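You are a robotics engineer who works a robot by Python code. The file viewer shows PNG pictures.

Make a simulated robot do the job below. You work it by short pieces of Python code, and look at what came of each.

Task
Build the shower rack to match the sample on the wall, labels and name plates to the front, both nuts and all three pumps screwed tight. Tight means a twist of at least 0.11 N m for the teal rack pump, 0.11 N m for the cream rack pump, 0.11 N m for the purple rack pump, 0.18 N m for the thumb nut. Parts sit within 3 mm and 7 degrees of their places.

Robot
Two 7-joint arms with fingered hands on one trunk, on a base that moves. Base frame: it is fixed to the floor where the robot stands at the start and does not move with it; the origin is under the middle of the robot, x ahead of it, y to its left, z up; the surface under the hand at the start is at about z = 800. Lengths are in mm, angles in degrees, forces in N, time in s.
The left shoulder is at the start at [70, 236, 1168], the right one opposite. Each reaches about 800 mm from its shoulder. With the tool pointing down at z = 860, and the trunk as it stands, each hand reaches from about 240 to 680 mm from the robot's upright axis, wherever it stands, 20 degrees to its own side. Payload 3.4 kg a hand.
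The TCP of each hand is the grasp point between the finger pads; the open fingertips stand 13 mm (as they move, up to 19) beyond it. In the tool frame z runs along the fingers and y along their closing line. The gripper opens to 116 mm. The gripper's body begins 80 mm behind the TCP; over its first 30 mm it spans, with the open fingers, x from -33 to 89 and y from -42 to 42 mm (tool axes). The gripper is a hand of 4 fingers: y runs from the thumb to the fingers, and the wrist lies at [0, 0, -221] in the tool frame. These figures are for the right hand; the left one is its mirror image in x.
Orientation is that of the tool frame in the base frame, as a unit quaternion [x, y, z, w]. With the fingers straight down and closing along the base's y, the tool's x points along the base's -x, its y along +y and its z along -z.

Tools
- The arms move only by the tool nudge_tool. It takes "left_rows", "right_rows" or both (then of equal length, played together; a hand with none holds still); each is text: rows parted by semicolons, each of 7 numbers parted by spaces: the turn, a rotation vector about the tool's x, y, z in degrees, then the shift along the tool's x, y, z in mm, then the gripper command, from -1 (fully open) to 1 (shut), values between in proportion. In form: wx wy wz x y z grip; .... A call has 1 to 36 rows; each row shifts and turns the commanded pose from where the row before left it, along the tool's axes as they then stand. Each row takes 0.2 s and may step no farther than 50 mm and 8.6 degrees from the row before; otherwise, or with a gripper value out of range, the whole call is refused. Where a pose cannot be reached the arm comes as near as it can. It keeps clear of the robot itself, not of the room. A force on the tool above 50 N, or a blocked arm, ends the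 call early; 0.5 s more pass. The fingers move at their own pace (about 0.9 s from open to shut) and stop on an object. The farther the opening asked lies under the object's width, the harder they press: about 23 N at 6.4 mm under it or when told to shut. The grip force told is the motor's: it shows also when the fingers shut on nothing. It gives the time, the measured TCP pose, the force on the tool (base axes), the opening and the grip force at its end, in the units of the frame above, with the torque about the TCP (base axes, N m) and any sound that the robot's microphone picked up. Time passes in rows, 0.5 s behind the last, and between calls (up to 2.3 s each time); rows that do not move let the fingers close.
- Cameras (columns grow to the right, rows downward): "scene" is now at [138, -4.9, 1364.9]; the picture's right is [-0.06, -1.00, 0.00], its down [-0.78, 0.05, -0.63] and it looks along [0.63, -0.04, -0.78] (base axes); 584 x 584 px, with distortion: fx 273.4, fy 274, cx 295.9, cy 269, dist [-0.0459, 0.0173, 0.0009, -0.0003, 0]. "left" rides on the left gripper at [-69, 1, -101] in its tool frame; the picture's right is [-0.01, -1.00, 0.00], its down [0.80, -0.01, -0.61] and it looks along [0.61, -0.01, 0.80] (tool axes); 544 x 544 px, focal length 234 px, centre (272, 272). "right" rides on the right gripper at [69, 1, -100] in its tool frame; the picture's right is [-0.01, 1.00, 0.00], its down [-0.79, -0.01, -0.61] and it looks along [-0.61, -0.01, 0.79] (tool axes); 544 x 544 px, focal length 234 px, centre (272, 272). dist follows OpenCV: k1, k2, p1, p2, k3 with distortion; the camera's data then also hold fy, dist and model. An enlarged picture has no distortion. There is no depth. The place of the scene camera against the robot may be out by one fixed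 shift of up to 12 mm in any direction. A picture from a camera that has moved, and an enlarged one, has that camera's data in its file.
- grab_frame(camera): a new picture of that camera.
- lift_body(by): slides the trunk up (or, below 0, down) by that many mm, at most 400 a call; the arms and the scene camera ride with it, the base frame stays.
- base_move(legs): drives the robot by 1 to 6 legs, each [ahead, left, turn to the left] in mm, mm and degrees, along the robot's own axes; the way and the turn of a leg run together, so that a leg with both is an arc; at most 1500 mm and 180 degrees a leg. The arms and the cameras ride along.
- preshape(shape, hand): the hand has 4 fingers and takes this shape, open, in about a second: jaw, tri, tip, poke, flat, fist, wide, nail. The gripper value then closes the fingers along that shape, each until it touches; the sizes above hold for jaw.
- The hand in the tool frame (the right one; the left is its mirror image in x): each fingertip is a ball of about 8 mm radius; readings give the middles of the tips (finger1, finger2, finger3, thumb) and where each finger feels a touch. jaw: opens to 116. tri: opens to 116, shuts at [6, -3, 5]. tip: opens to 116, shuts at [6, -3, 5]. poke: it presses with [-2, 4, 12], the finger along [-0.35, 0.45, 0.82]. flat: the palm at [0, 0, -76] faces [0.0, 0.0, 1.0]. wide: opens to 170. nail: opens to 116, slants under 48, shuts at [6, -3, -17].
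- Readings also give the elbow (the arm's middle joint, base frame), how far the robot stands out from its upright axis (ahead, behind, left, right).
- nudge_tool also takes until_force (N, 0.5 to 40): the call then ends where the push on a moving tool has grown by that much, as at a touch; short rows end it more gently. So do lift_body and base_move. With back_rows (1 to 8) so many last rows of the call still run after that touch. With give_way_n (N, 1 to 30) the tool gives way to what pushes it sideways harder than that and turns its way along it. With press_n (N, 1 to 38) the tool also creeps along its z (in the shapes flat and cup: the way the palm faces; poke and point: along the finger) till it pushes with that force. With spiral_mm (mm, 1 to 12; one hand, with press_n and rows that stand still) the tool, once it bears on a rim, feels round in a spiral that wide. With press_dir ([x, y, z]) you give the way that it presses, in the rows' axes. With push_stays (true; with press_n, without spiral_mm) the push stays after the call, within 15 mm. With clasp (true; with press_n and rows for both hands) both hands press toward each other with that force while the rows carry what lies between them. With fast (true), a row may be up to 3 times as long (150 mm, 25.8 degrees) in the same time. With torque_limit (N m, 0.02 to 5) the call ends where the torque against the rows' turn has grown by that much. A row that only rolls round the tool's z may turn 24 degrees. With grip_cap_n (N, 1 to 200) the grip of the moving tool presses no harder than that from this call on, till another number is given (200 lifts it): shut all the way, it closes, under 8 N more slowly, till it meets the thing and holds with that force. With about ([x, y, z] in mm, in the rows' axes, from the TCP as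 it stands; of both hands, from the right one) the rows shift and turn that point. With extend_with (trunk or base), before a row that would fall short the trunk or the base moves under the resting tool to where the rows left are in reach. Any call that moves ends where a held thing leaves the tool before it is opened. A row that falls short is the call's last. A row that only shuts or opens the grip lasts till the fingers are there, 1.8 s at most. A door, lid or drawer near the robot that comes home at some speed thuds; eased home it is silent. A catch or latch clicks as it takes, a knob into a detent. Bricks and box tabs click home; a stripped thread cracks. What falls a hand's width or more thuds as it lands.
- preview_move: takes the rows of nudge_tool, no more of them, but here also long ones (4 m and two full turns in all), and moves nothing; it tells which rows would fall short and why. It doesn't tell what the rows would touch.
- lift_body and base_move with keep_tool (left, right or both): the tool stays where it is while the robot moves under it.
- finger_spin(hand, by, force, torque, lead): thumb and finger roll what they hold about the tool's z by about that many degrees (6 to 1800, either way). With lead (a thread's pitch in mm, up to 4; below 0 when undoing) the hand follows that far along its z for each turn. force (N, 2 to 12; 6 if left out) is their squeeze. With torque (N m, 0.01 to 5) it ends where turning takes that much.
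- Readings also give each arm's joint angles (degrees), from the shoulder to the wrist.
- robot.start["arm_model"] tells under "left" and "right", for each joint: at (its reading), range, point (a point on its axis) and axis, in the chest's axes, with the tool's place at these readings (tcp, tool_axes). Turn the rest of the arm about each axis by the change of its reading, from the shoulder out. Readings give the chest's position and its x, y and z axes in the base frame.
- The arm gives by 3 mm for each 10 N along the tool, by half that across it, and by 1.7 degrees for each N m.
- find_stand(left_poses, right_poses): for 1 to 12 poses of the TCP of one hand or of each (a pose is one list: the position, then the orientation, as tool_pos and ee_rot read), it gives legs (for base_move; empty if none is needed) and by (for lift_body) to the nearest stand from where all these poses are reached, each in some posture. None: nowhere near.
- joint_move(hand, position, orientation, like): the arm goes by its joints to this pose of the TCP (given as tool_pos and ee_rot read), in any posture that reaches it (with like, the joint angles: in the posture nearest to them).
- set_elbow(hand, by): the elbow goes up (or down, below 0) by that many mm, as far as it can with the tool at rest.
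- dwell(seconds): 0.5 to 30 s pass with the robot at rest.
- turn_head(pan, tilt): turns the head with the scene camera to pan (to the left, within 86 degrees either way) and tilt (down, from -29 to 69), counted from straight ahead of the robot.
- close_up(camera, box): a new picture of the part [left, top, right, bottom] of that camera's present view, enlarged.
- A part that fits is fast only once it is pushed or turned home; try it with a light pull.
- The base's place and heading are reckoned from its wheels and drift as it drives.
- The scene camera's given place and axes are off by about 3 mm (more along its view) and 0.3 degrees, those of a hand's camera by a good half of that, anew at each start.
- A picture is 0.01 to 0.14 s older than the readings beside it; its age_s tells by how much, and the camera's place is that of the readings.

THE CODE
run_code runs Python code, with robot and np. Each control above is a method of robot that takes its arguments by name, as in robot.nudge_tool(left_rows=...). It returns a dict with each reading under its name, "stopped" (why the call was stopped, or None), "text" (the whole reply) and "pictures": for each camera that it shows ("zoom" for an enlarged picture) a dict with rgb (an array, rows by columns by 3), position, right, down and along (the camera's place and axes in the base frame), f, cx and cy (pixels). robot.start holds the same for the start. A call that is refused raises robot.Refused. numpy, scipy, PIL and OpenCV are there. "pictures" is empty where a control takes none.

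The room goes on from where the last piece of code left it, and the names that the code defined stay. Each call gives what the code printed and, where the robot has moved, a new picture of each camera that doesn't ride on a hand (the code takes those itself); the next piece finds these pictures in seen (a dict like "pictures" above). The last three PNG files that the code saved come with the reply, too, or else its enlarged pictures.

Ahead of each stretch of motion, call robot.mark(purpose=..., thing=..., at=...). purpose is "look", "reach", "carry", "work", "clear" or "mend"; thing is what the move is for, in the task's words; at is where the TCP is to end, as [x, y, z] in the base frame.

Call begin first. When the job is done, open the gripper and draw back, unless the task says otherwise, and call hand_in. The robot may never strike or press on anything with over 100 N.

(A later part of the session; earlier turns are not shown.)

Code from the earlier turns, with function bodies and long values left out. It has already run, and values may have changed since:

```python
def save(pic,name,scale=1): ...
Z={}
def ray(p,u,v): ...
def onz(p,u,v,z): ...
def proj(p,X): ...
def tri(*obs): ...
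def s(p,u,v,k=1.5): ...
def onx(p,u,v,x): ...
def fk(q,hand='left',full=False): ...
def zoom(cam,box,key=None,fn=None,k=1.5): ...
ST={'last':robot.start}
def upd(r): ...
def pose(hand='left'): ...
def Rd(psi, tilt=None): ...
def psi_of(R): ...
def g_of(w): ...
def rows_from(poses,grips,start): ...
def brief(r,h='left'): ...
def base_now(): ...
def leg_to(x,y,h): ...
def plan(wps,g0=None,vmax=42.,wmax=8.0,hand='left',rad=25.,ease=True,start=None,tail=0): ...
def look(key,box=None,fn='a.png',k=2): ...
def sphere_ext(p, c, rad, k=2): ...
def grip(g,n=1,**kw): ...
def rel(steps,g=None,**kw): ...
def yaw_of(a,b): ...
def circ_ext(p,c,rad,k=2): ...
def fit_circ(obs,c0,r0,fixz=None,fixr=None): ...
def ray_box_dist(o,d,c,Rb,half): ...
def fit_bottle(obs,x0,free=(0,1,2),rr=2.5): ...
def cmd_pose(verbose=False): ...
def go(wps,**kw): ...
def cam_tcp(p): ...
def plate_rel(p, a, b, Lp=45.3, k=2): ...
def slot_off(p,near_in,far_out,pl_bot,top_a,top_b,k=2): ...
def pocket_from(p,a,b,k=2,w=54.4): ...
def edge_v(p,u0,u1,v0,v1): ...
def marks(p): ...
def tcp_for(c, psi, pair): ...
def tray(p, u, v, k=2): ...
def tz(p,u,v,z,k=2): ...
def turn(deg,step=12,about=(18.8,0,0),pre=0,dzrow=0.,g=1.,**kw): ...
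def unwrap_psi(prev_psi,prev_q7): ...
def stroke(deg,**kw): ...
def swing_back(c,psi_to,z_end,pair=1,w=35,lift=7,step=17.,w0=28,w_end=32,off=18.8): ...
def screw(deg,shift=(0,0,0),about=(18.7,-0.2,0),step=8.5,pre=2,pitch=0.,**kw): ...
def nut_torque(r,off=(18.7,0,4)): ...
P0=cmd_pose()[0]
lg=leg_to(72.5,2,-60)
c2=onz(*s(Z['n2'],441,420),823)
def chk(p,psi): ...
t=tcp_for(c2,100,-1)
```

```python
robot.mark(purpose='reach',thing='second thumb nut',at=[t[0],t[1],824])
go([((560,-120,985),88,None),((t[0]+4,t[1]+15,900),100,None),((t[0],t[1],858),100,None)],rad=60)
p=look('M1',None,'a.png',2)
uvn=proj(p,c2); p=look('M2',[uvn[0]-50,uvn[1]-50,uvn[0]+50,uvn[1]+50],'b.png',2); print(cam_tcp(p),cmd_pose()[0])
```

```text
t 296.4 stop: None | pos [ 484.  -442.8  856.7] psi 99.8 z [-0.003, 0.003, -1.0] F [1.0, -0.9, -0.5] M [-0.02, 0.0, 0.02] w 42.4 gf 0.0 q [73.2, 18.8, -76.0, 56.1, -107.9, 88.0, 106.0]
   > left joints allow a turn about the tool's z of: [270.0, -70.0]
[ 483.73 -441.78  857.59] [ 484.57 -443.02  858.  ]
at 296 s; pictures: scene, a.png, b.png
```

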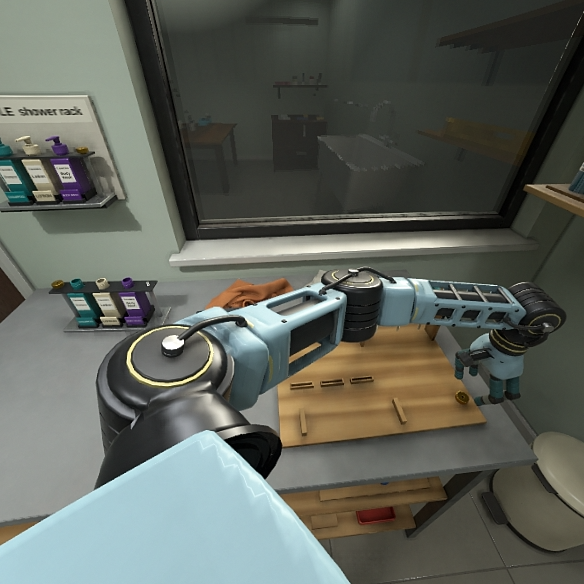

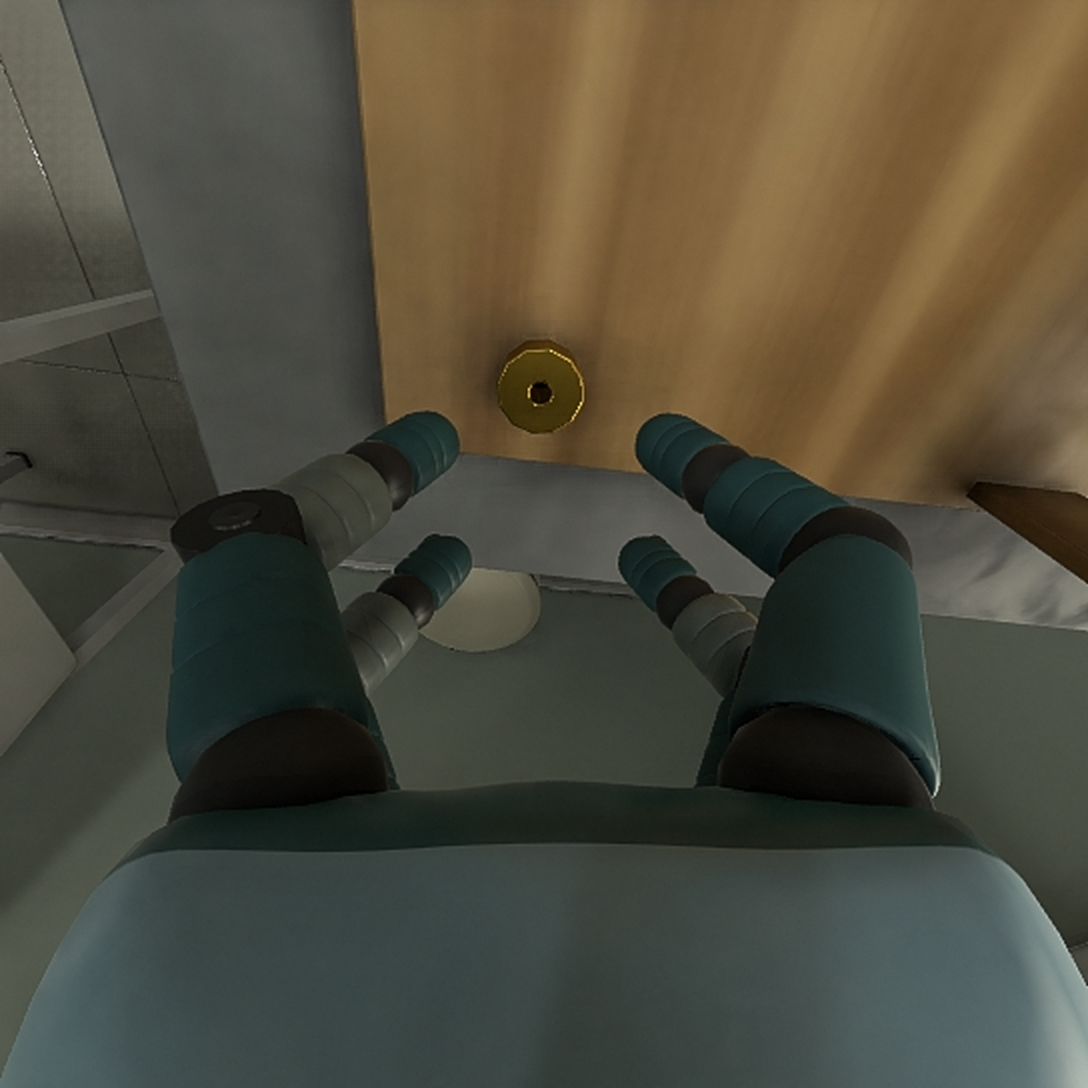

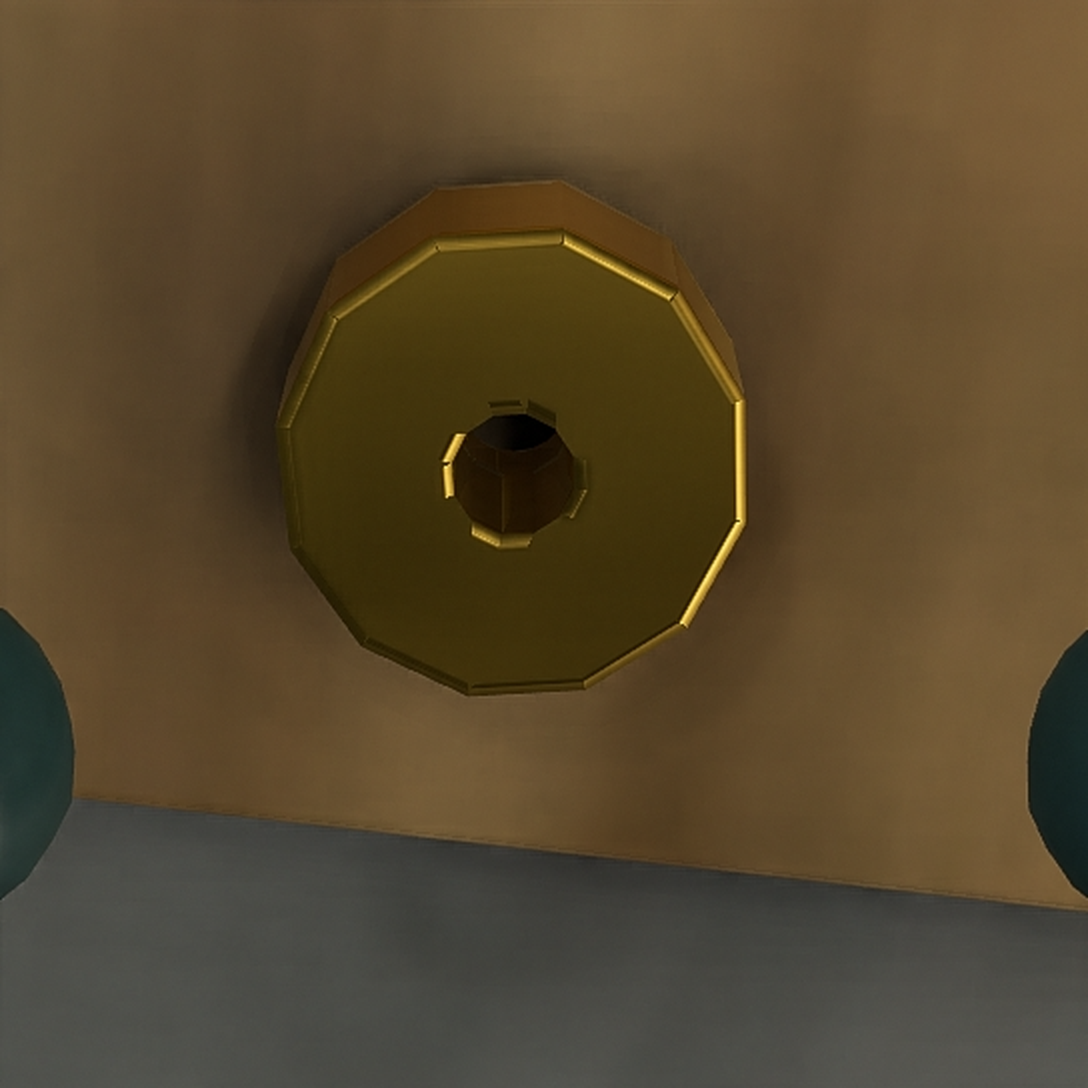

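```python
q=Z['M2']
V=[(438,243),(564,230),(676,294),(746,401),(746,522),(688,627),(586,689),(469,696),(360,644),(290,549),(277,428),(329,316)]
for z in (822,823,824):
    X=np.array([onz(*s(q,u,v,2),z) for u,v in V]); c=X.mean(0); rr=np.linalg.norm(X-c,axis=1)
    an=np.degrees(np.arctan2(*(X-c)[:,1::-1].T))%30
    print(z,c,rr.mean(),an.mean(),an.std(),'tool',pose()[1].inv().apply(c-cam_tcp(q)))
```

```text
822 [ 479.05 -421.42  822.  ] 12.8791761504565 28.747796234528348 0.3983084963115142 tool [-20.74   1.05  35.65]
823 [ 478.99 -421.08  823.  ] 12.784615385768854 28.747796234528323 0.39830849631143295 tool [-21.1    1.04  34.66]
824 [ 478.94 -420.73  824.  ] 12.690054621081211 28.74779623452831 0.39830849631138365 tool [-21.45   1.04  33.66]
at 296 s; pictures: none, as the robot has not moved
```

```python
go([((483.6,-439.8,838),103.7,38),((483.6,-439.8,824.3),103.7,34)],vmax=14,rad=8,tail=1)
p=look('M3',[200,140,350,290],'a.png',2); print(cam_tcp(p),cmd_pose()[0])
```

```text
t 297.7 stop: None | pos [ 484.5 -438.9  825.1] psi 103.5 z [-0.003, 0.002, -1.0] F [1.2, 0.1, -0.5] M [0.0, 0.02, -0.02] w 32.3 gf 0.1 q [70.3, 18.1, -76.8, 54.0, -109.1, 84.3, 108.6]
   > left joints allow a turn about the tool's z of: [280.0, -60.0]
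[ 483.23 -439.84  824.28] [ 483.27 -439.76  824.09]
at 298 s; pictures: scene, a.png
```

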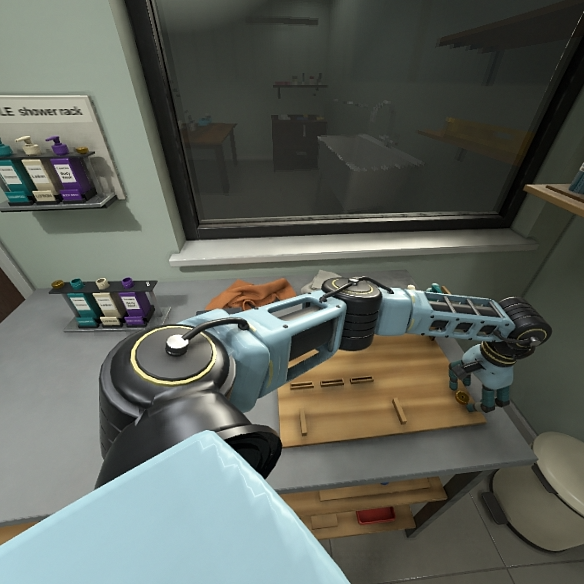

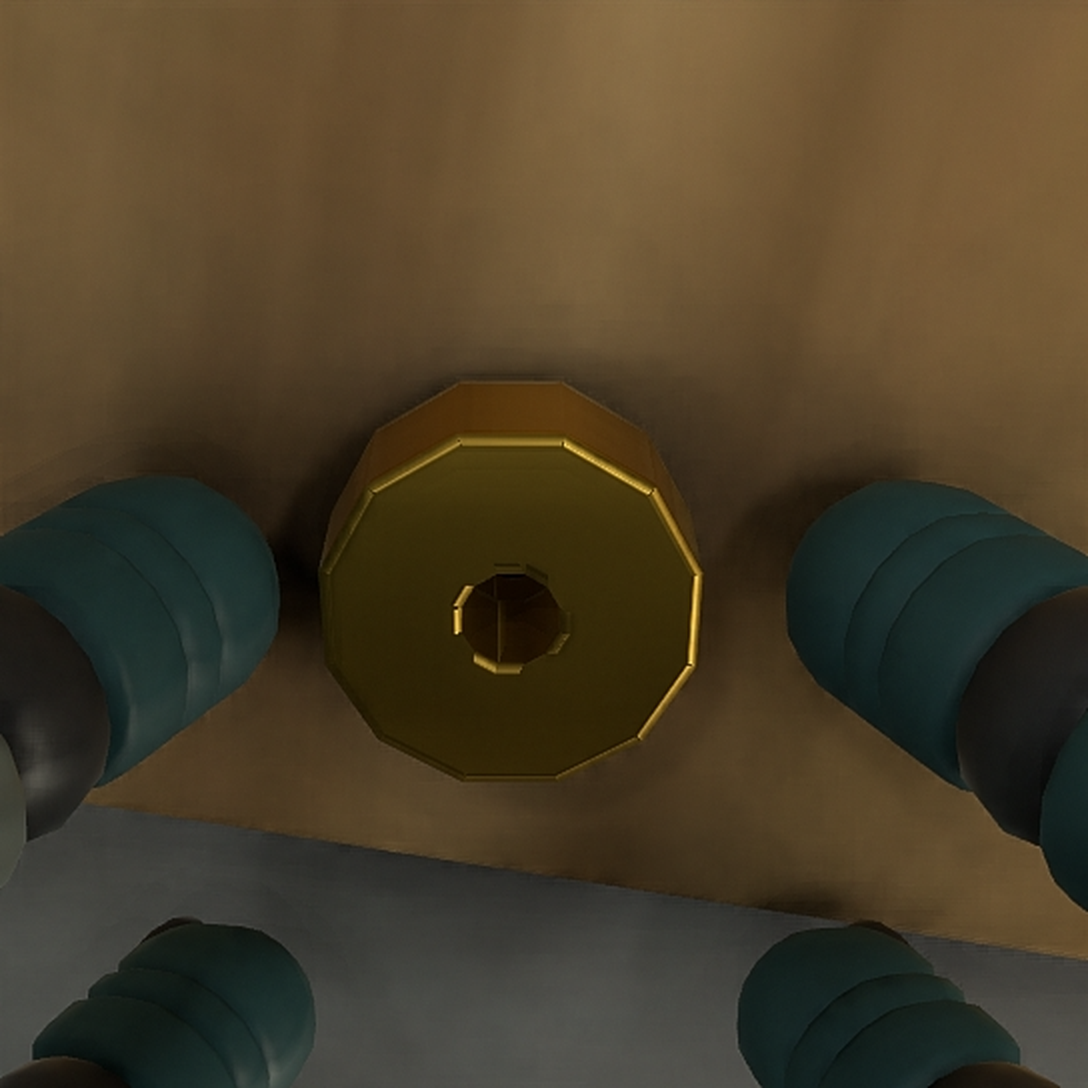

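```python
r=grip(1.,n=3); print(r['left_fingertips'])
p=look('M4',[200,140,350,290],'a.png',2)
```

```text
t 299.3 stop: None | pos [ 484.5 -439.   825. ] psi 103.5 z [-0.003, 0.002, -1.0] F [-1.2, 0.1, -0.2] M [-0.03, -0.02, 0.03] w 12.7 gf 23.0 q [70.2, 18.1, -76.8, 54.1, -109.1, 84.3, 108.7]
   > left_mean force: [0.04, -0.02, 0.11]
   > left_touch: [[-17.7, 12.7, 4.1], -, -, [-19.1, -10.8, 4.1]]
   > right_mean force: [0.0, -0.05, -0.17]
   > left joints allow a turn about the tool's z of: [280.0, -60.0]
[[-19.2, 18.7, 3.8], [18.9, 6.9, 3.5], [20.0, -4.2, 4.3], [-19.0, -16.2, 4.6]]
at 299 s; pictures: scene, a.png
```

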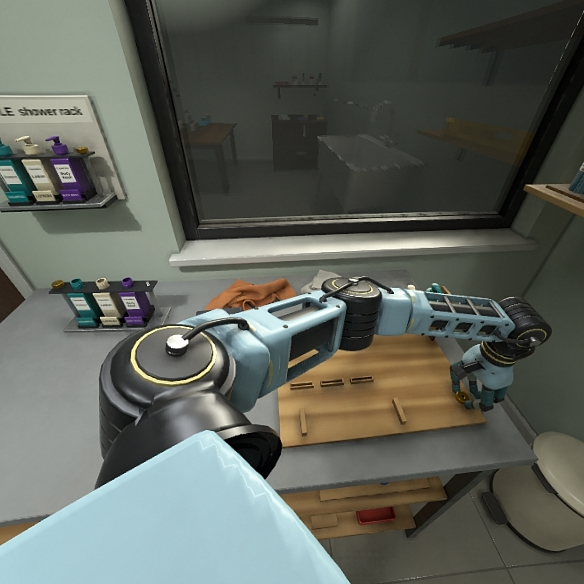

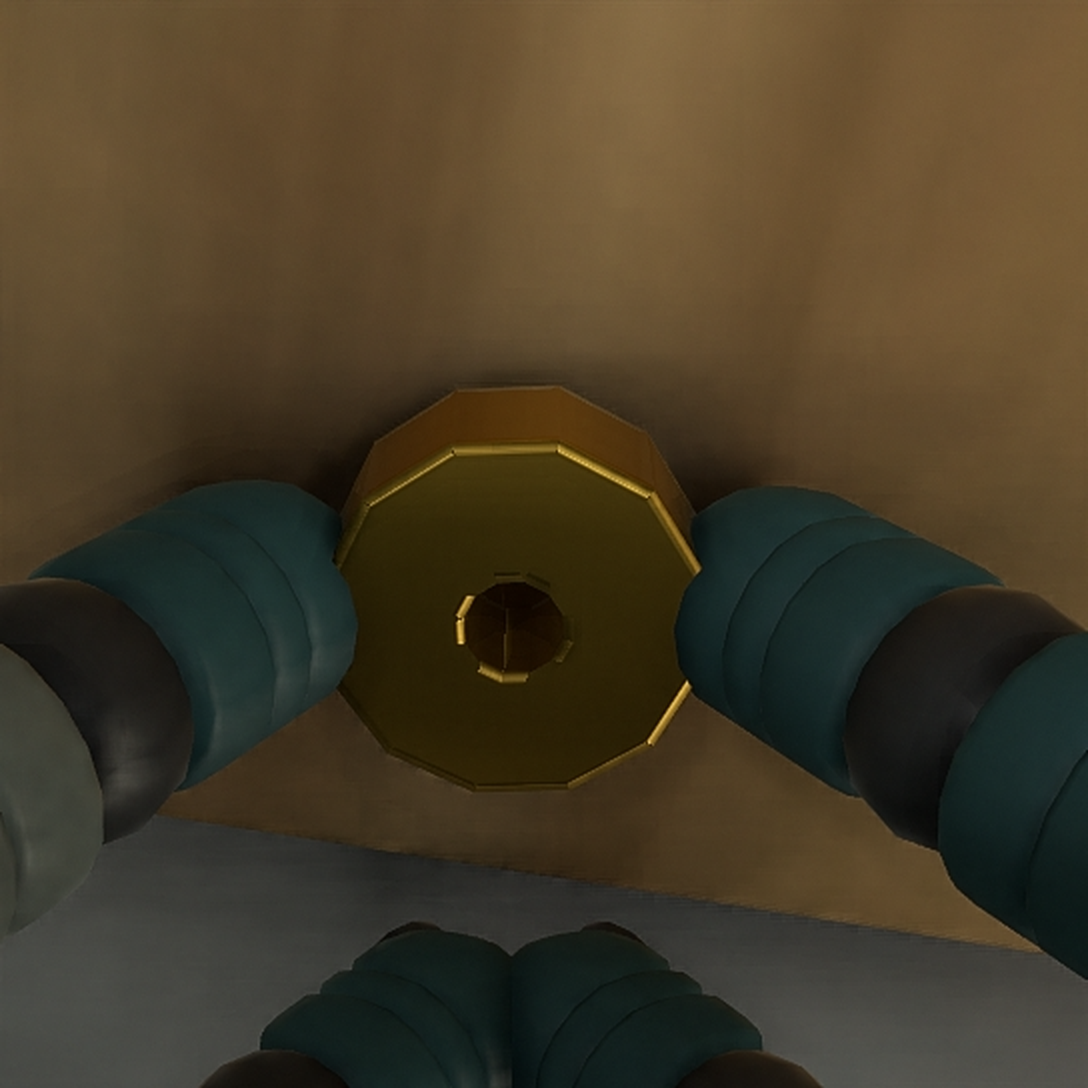

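```python
cR=np.array([765.4,325.8]); t=tcp_for(cR,203,-1)
robot.mark(purpose='carry',thing='second thumb nut',at=[t[0],t[1],943])
go([((483.6,-438,875),104,None),((565,-120,985),140,None),((t[0]-8,t[1]-25,995),198,None),((t[0],t[1],975),203,None)],rad=45,tail=1)
p=look('M5',None,'a.png',2)
p=look('M6',[200,120,350,270],'b.png',2); print(cam_tcp(p),cmd_pose()[0])
```

```text
t 305.5 stop: None | pos [781.9 331.2 976. ] psi -157.0 z [0.0, 0.0, -1.0] F [0.1, -0.2, -0.7] M [0.0, -0.02, 0.0] w 13.1 gf 22.9 q [73.0, 117.5, -83.7, 50.1, -78.2, 88.1, 106.2]
   > left_touch: [[-17.6, 14.0, 3.8], -, -, [-19.0, -9.9, 4.2]]
   > left joints allow a turn about the tool's z of: [270.0, -70.0]
[780.49 331.2  977.1 ] [782.64 333.38 975.12]
at 305 s; pictures: scene, a.png, b.png
```

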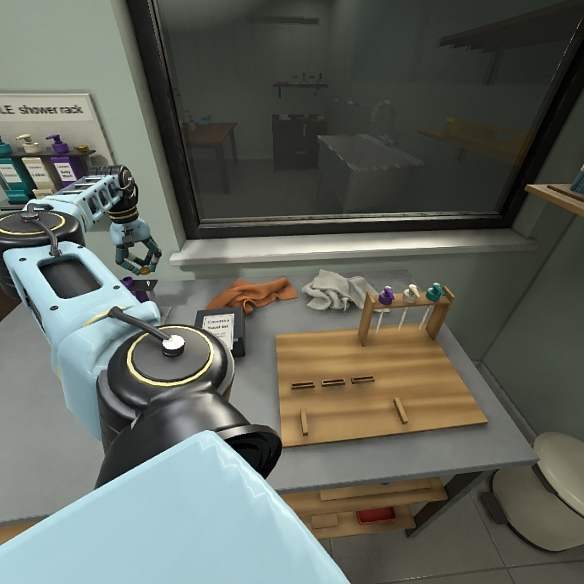

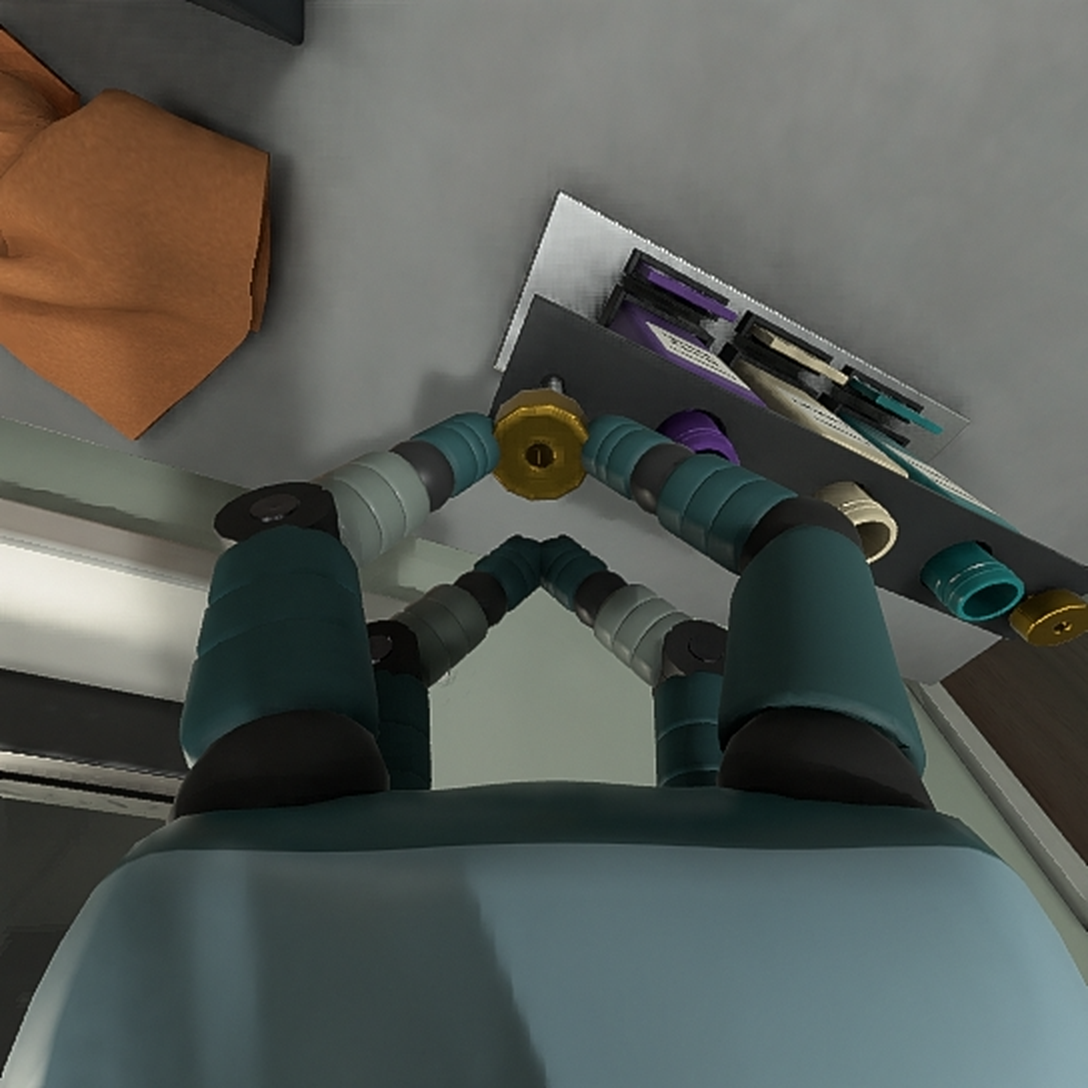

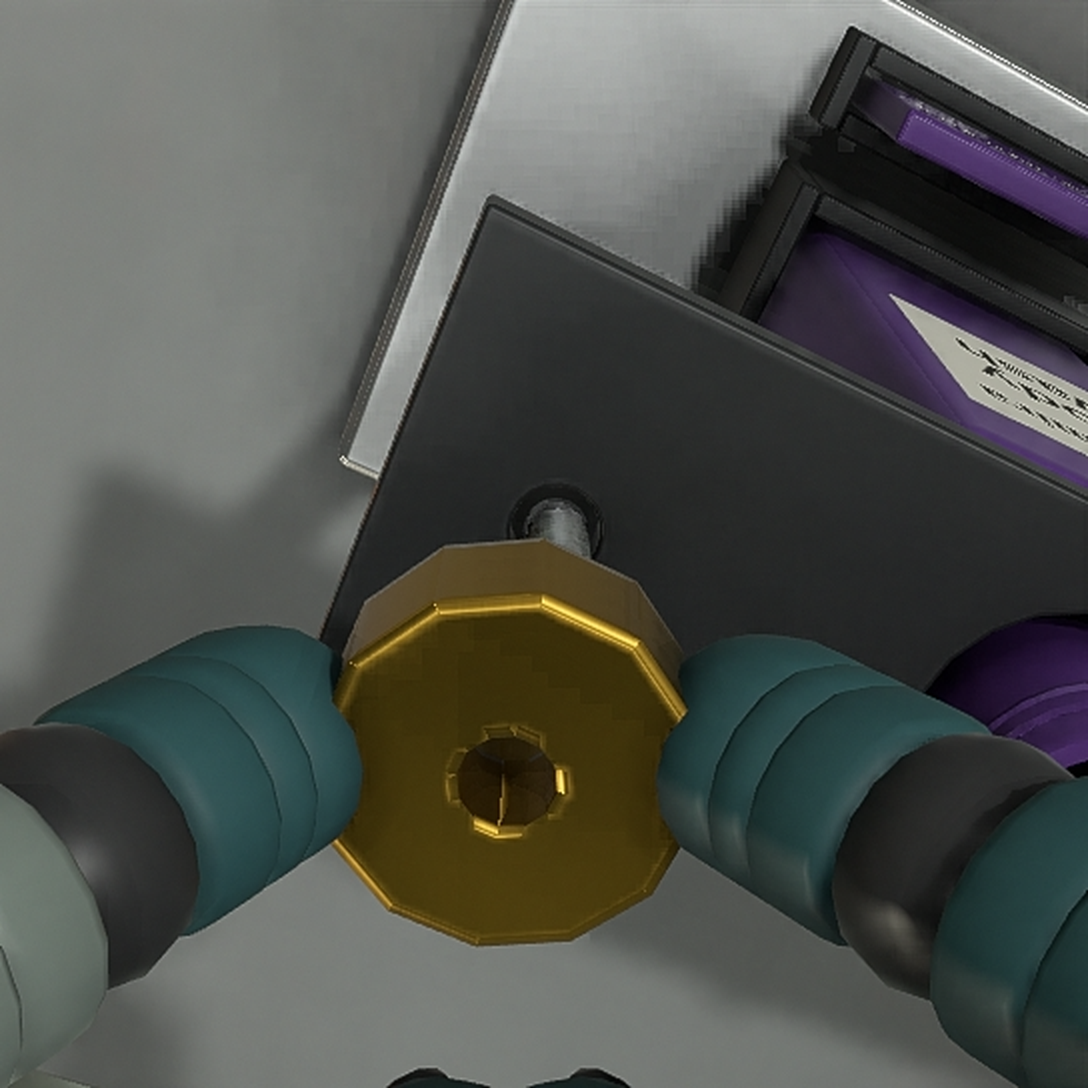

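```python
p=look('M7',[257,175,297,215],'a.png',2)
q=Z['M6']; T=cam_tcp(q); R=pose()[1]
for z in (0,1,2): 
    X=onz(*s(q,508,781,2),T[2]-z); print('nut',z,X,R.inv().apply(X-T))
for z in (925,926,927):
    X=onz(*s(q,556,528,2),z); print('hole',z,X,R.inv().apply(X-T))
print(fit_circ([(q,(None,None,596,946),2)],X+[0,0,50],12.4,fixr=12.4))
```

```text
nut 0 [763.84 322.47 977.1 ] [-18.74   1.55   0.  ]
nut 1 [764.31 322.66 976.1 ] [-18.24   1.56   1.  ]
nut 2 [764.77 322.85 975.1 ] [-17.74   1.56   2.  ]
hole 925 [763.25 326.42 925.  ] [-17.74  -2.33  52.1 ]
hole 926 [762.95 326.27 926.  ] [-18.07  -2.3   51.1 ]
hole 927 [762.65 326.12 927.  ] [-18.41  -2.28  50.1 ]
(array([762.18, 325.92, 977.68]), 12.4, array([-0.,  0.]))
at 305 s; pictures: a.png
```

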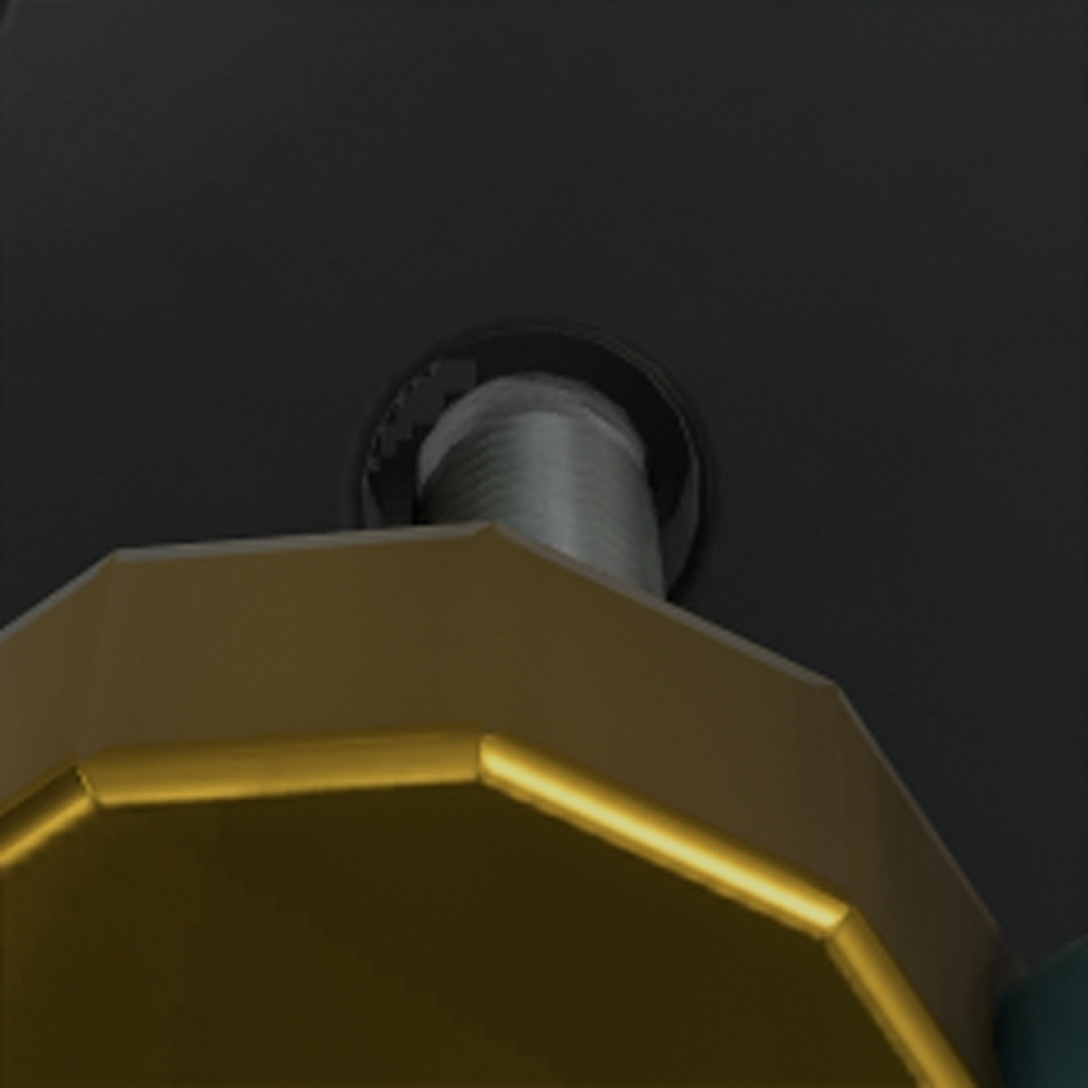

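```python
q=Z['M7']; T=cam_tcp(q); R=pose()[1]
stud=onz(*s(q,537,528,2),924.); print(stud,R.inv().apply(stud-T))
corner=onz(*s(Z['M6'],488,206,2),926.); dcs=(stud-corner)[:2]; print(corner,dcs)
robot.mark(purpose='carry',thing='second thumb nut',at=[780.5,335,943])
go([((780.5,335.1,966),203,None),((780.5,335.1,955.5),203,None)],vmax=8,rad=4,tail=1)
p=look('M8',[200,120,350,270],'b.png',2); print(cam_tcp(p),cmd_pose()[0])
```

```text
[764.53 327.11 924.  ] [-16.3   -2.46  53.1 ]
[741.61 310.72 926.  ] [22.91 16.39]
t 306.6 stop: None | pos [781.  333.  957.3] psi -157.0 z [0.0, 0.0, -1.0] F [-0.5, -1.0, -0.4] M [0.01, -0.03, 0.02] w 13.1 gf 23.1 q [74.8, 117.1, -88.3, 49.8, -76.9, 85.3, 105.7]
   > left_touch: [[-18.2, 13.8, 3.5], -, -, [-19.5, -9.8, 4.1]]
   > left joints allow a turn about the tool's z of: [270.0, -70.0]
[780.79 333.3  956.3 ] [780.47 335.04 955.53]
at 307 s; pictures: scene, b.png
```

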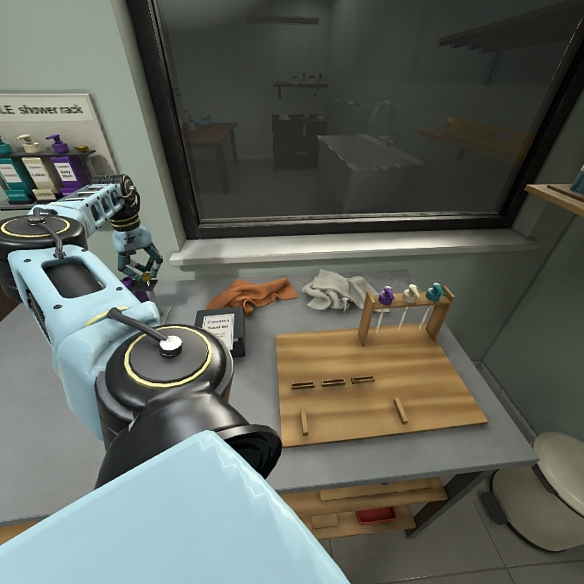

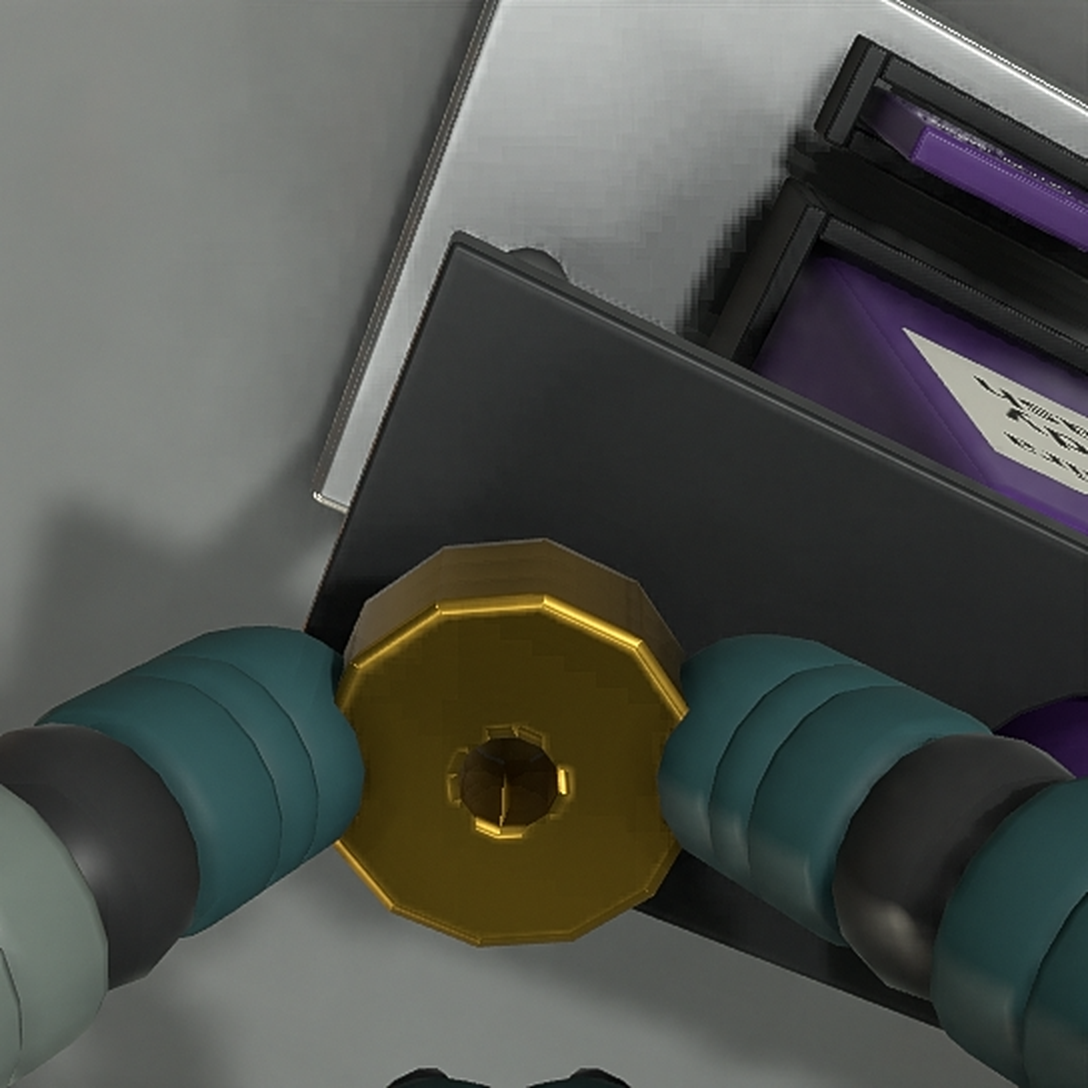

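```python
q6=Z['M6']; st=onz(*s(q6,556.6,537,2),924.); co=onz(*s(q6,488,206,2),926.); dcs=(st-co)[:2]
co2=onz(*s(q6,343,459,2),806.)
def offs(q,cuv,nuv,c2uv=None):
    T=cam_tcp(q); R=pose()[1]
    c=onz(*s(q,*cuv,2),926.); n=onz(*s(q,*nuv,2),T[2]-0.8)
    d=np.r_[c[:2]+dcs-n[:2],0]; print('stud',c[:2]+dcs,'nut',n,'world off',d,'tool off',R.inv().apply(d))
    if c2uv is not None:
        c=onz(*s(q,*c2uv,2),806.); d2=np.r_[c[:2]+(st-co2)[:2]-n[:2],0]; print('by base corner',d2,R.inv().apply(d2))
offs(Z['M8'],(455,244),(510,781),(317,495))
```

```text
stud [764.28 326.88] nut [764.39 324.82 955.5 ] world off [-0.12  2.07  0.  ] tool off [ 0.7  -1.95  0.  ]
by base corner [-0.18  2.04  0.  ] [ 0.63 -1.95  0.  ]
at 307 s; pictures: none, as the robot has not moved
```

```python
r=rel([(0,0.6,-1.5)]+[(0,0,-1.5)]*8,until_force=2.5)
p=look('M9',[200,120,350,270],'b.png',2); print(cam_tcp(p),cmd_pose()[0])
```

```text
t 309.0 stop: stopped in row 9 (left hand): the force on the tool changed by as much as was asked; the commanded pose now lies on the row's line, as far along as the tool got | pos [780.8 335.6 944.9] psi -157.0 z [0.0, -0.002, -1.0] F [1.7, -0.4, -1.5] M [-0.02, -0.04, -0.01] w 13.2 gf 22.9 q [75.7, 117.0, -90.9, 49.8, -76.0, 83.6, 105.4]
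   > left_touch: [[-17.4, 13.7, 4.2], -, -, [-19.0, -11.4, 4.5]]
   > left joints allow a turn about the tool's z of: [270.0, -70.0]
   > stopped in row 9 (left hand): the force on the tool changed by as much as was asked; the commanded pose now lies on the row's line, as far along as the tool got
[779.63 335.31 944.57] [780.51 335.62 943.83]
at 309 s; pictures: scene, b.png
```

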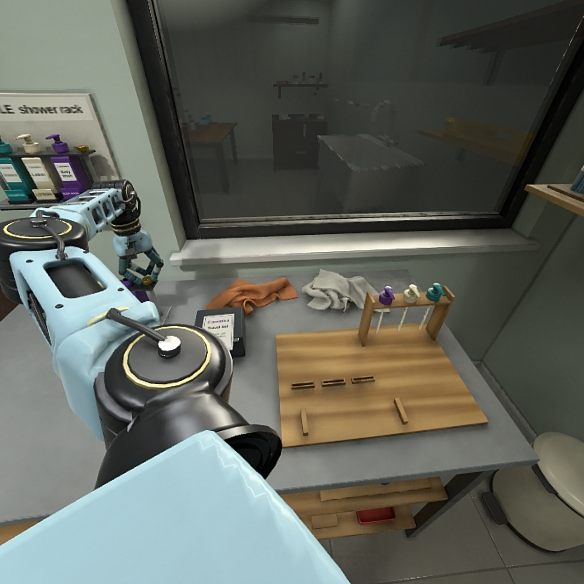

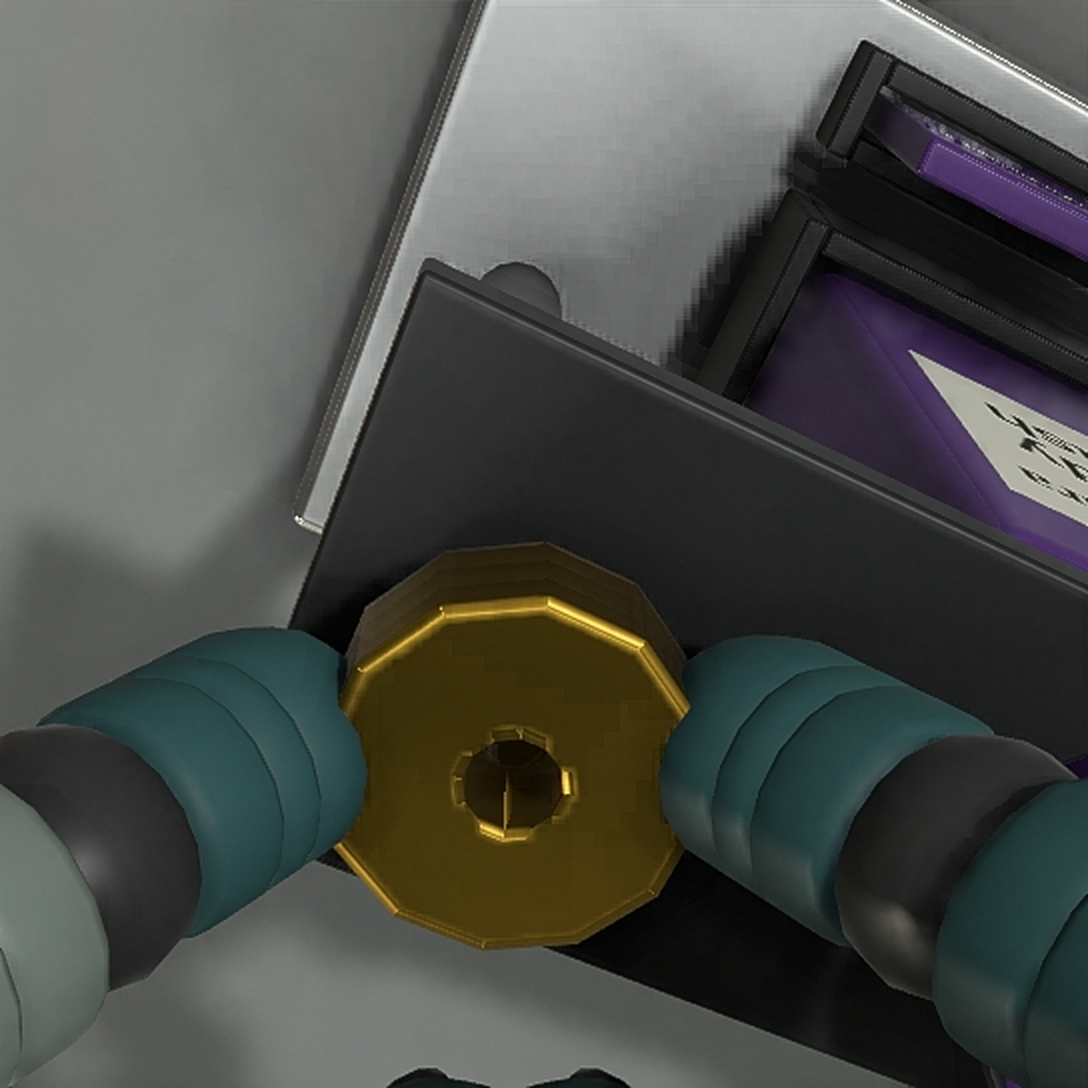

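```python
robot.mark(purpose='work',thing='second thumb nut',at=[747,337,943])
r=screw(230,about=(-18.3,1.2,0),step=8.5,pre=0,press_n=3,torque_limit=0.25)
print('torque about nut',nut_torque(r,(-18.3,1.2,4)))
p=look('M10',[200,120,350,270],'b.png',2); print(cam_tcp(p),cmd_pose()[0])
uvR=proj(seen['scene'],[764,327,940])
zoom('scene',[uvR[0]-20,uvR[1]-20,uvR[0]+20,uvR[1]+20],'S21','a.png',1.5)
```

```text
t 315.2 stop: None | pos [747.4 334.1 943.2] psi -26.8 z [0.003, 0.003, -1.0] F [4.9, 3.0, 1.9] M [-0.02, -0.08, 0.12] w 13.7 gf 22.9 q [76.8, 126.5, -91.7, 64.8, -77.7, 81.9, -119.0]
   > left_touch: [[-18.8, 13.0, 4.1], -, -, [-18.9, -10.8, 2.1]]
   > left joints allow a turn about the tool's z of: [50.0, -300.0]
psi -26.8222705938322 [[-18.9, 17.5, 3.4], [18.9, 6.9, 3.5], [19.5, -2.8, 4.2], [-19.4, -15.8, 2.7]]
torque about nut 0.03420105345217367
[745.9  333.83 943.13] [746.5  333.68 941.9 ]
at 315 s; pictures: scene, b.png, a.png
```

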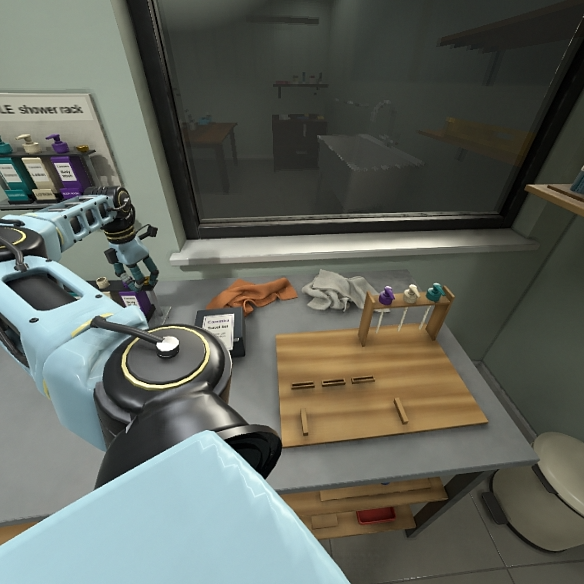

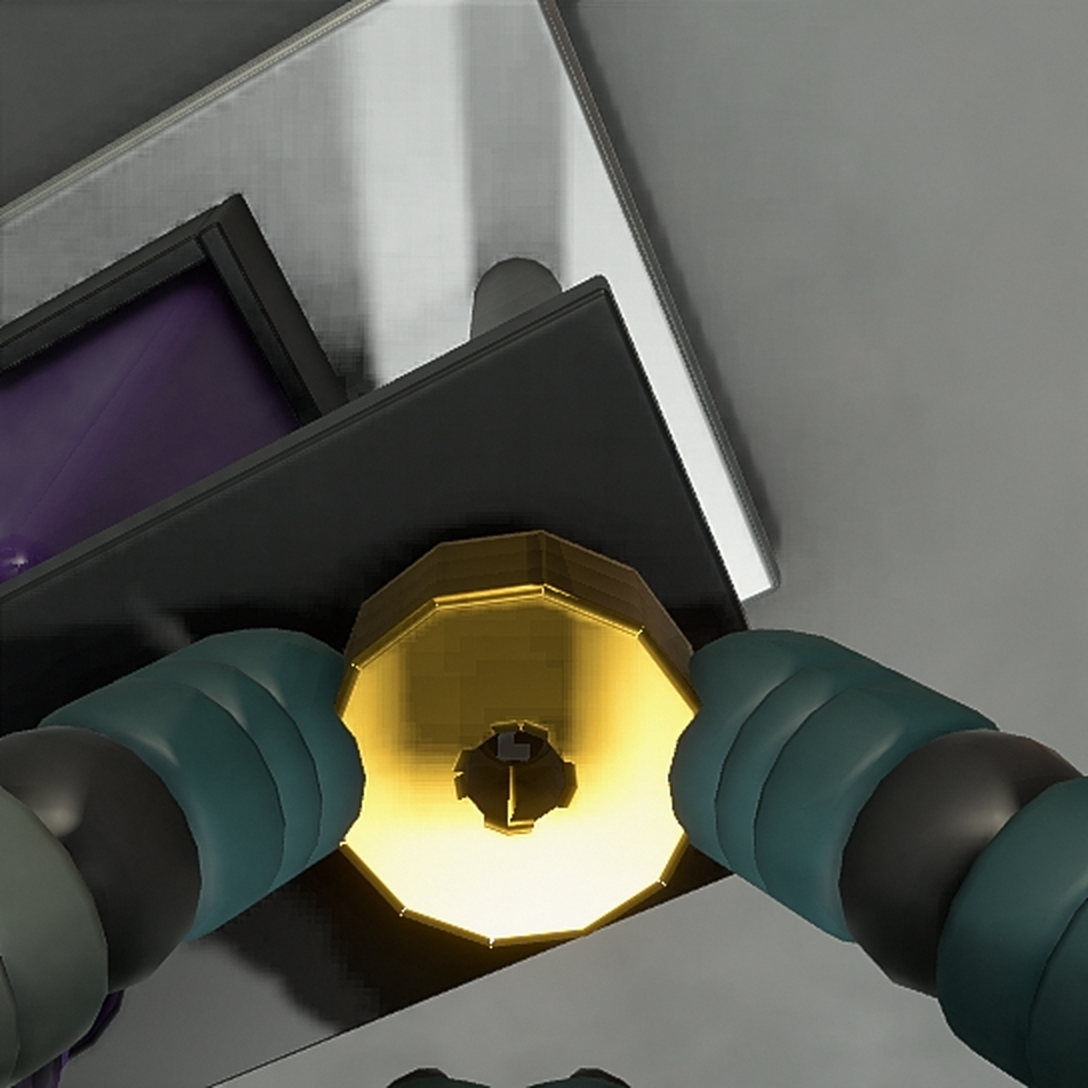

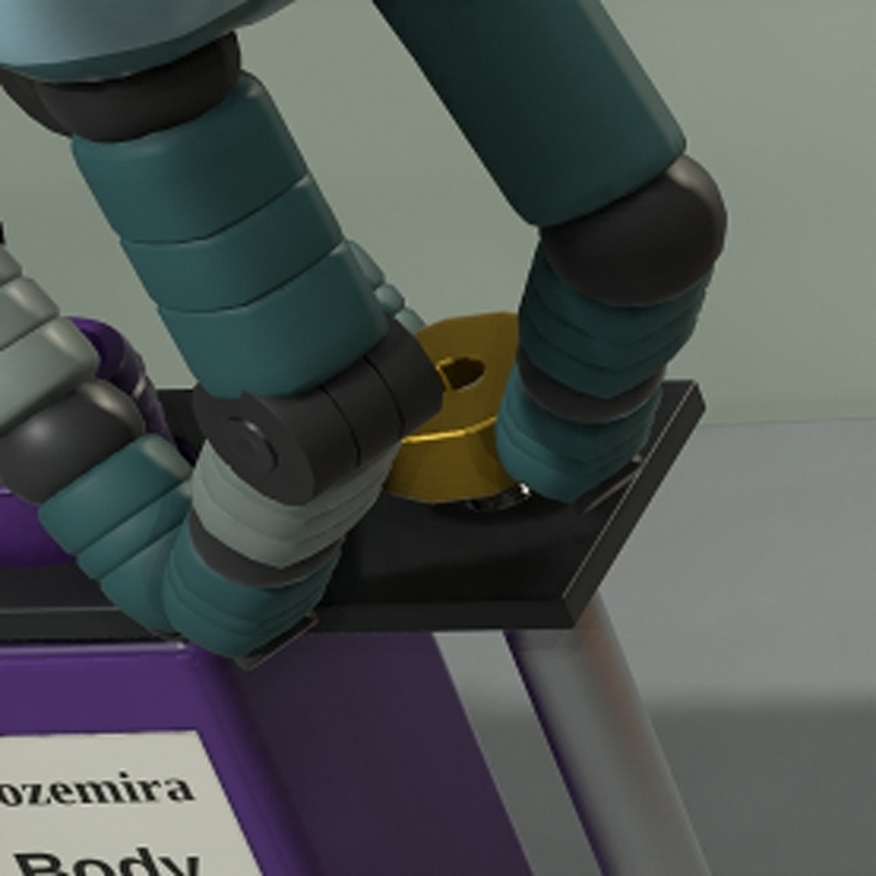

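```python
cR=np.array([764.2,327.0]); AB=(-18.8,0.3,0)
for zz,pt in ((943.4,2.0),(942.7,1.3)):
    robot.mark(purpose='work',thing='second thumb nut',at=[747.5,335.5,zz-.6])
    swing_back(cR,203,zz,pair=-1,w_end=32,lift=6.5)
    r=screw(230,about=AB,pre=1,pitch=pt,torque_limit=0.25)
    print('torque about nut',nut_torque(r,AB))
    if r['stopped']: break
p=look('M11',[200,120,350,270],'b.png',2); print(cam_tcp(p),cmd_pose()[0])
zoom('scene',[uvR[0]-20,uvR[1]-20,uvR[0]+20,uvR[1]+20],'S22','a.png',1.5)
```

```text
t 319.8 stop: None | pos [782.2 333.9 944.3] psi -156.9 z [-0.002, 0.002, -1.0] F [0.0, -0.2, 0.5] M [0.0, -0.05, -0.01] w 31.8 gf 0.1 q [59.4, 115.8, -91.6, 48.5, -60.2, 77.7, 102.7]
   > left joints allow a turn about the tool's z of: [270.0, -70.0]
t 326.7 stop: None | pos [747.4 334.3 943.5] psi -27.0 z [-0.002, -0.001, -1.0] F [-0.7, 0.5, -0.5] M [0.02, 0.01, 0.04] w 13.8 gf 10.2 q [74.8, 125.9, -91.6, 63.4, -75.6, 81.7, -120.1]
   > left_touch: [[-17.7, 12.4, 3.5], -, -, [-20.4, -12.2, 4.0]]
   > left joints allow a turn about the tool's z of: [50.0, -300.0]
psi -26.96035465713277 [[-19.3, 17.8, 4.2], [19.0, 6.0, 3.6], [19.1, -4.7, 4.3], [-18.4, -16.9, 4.1]]
torque about nut 0.03733280803743463
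t 331.3 stop: None | pos [780.2 334.1 942.8] psi -157.2 z [-0.004, -0.001, -1.0] F [1.3, 0.0, 0.4] M [0.0, -0.02, -0.03] w 31.9 gf 0.0 q [56.8, 116.7, -91.4, 49.7, -57.8, 76.8, 102.2]
   > left joints allow a turn about the tool's z of: [270.0, -70.0]
t 338.1 stop: None | pos [748.1 334.  942.1] psi -27.2 z [0.001, -0.002, -1.0] F [2.9, -1.5, -0.1] M [-0.02, -0.02, 0.02] w 13.6 gf 23.1 q [76.5, 126.1, -92.0, 63.9, -77.0, 81.8, -119.9]
   > left_touch: [[-19.6, 13.0, 4.1], -, -, [-17.4, -11.0, 2.8]]
   > left joints allow a turn about the tool's z of: [50.0, -300.0]
psi -27.18301894257681 [[-19.7, 18.8, 3.9], [19.0, 3.8, 4.0], [19.2, -5.9, 3.5], [-19.2, -16.2, 3.4]]
torque about nut 0.021158238529376185
[748.05 334.83 942.64] [747.58 335.23 942.49]
at 338 s; pictures: scene, b.png, a.png
```

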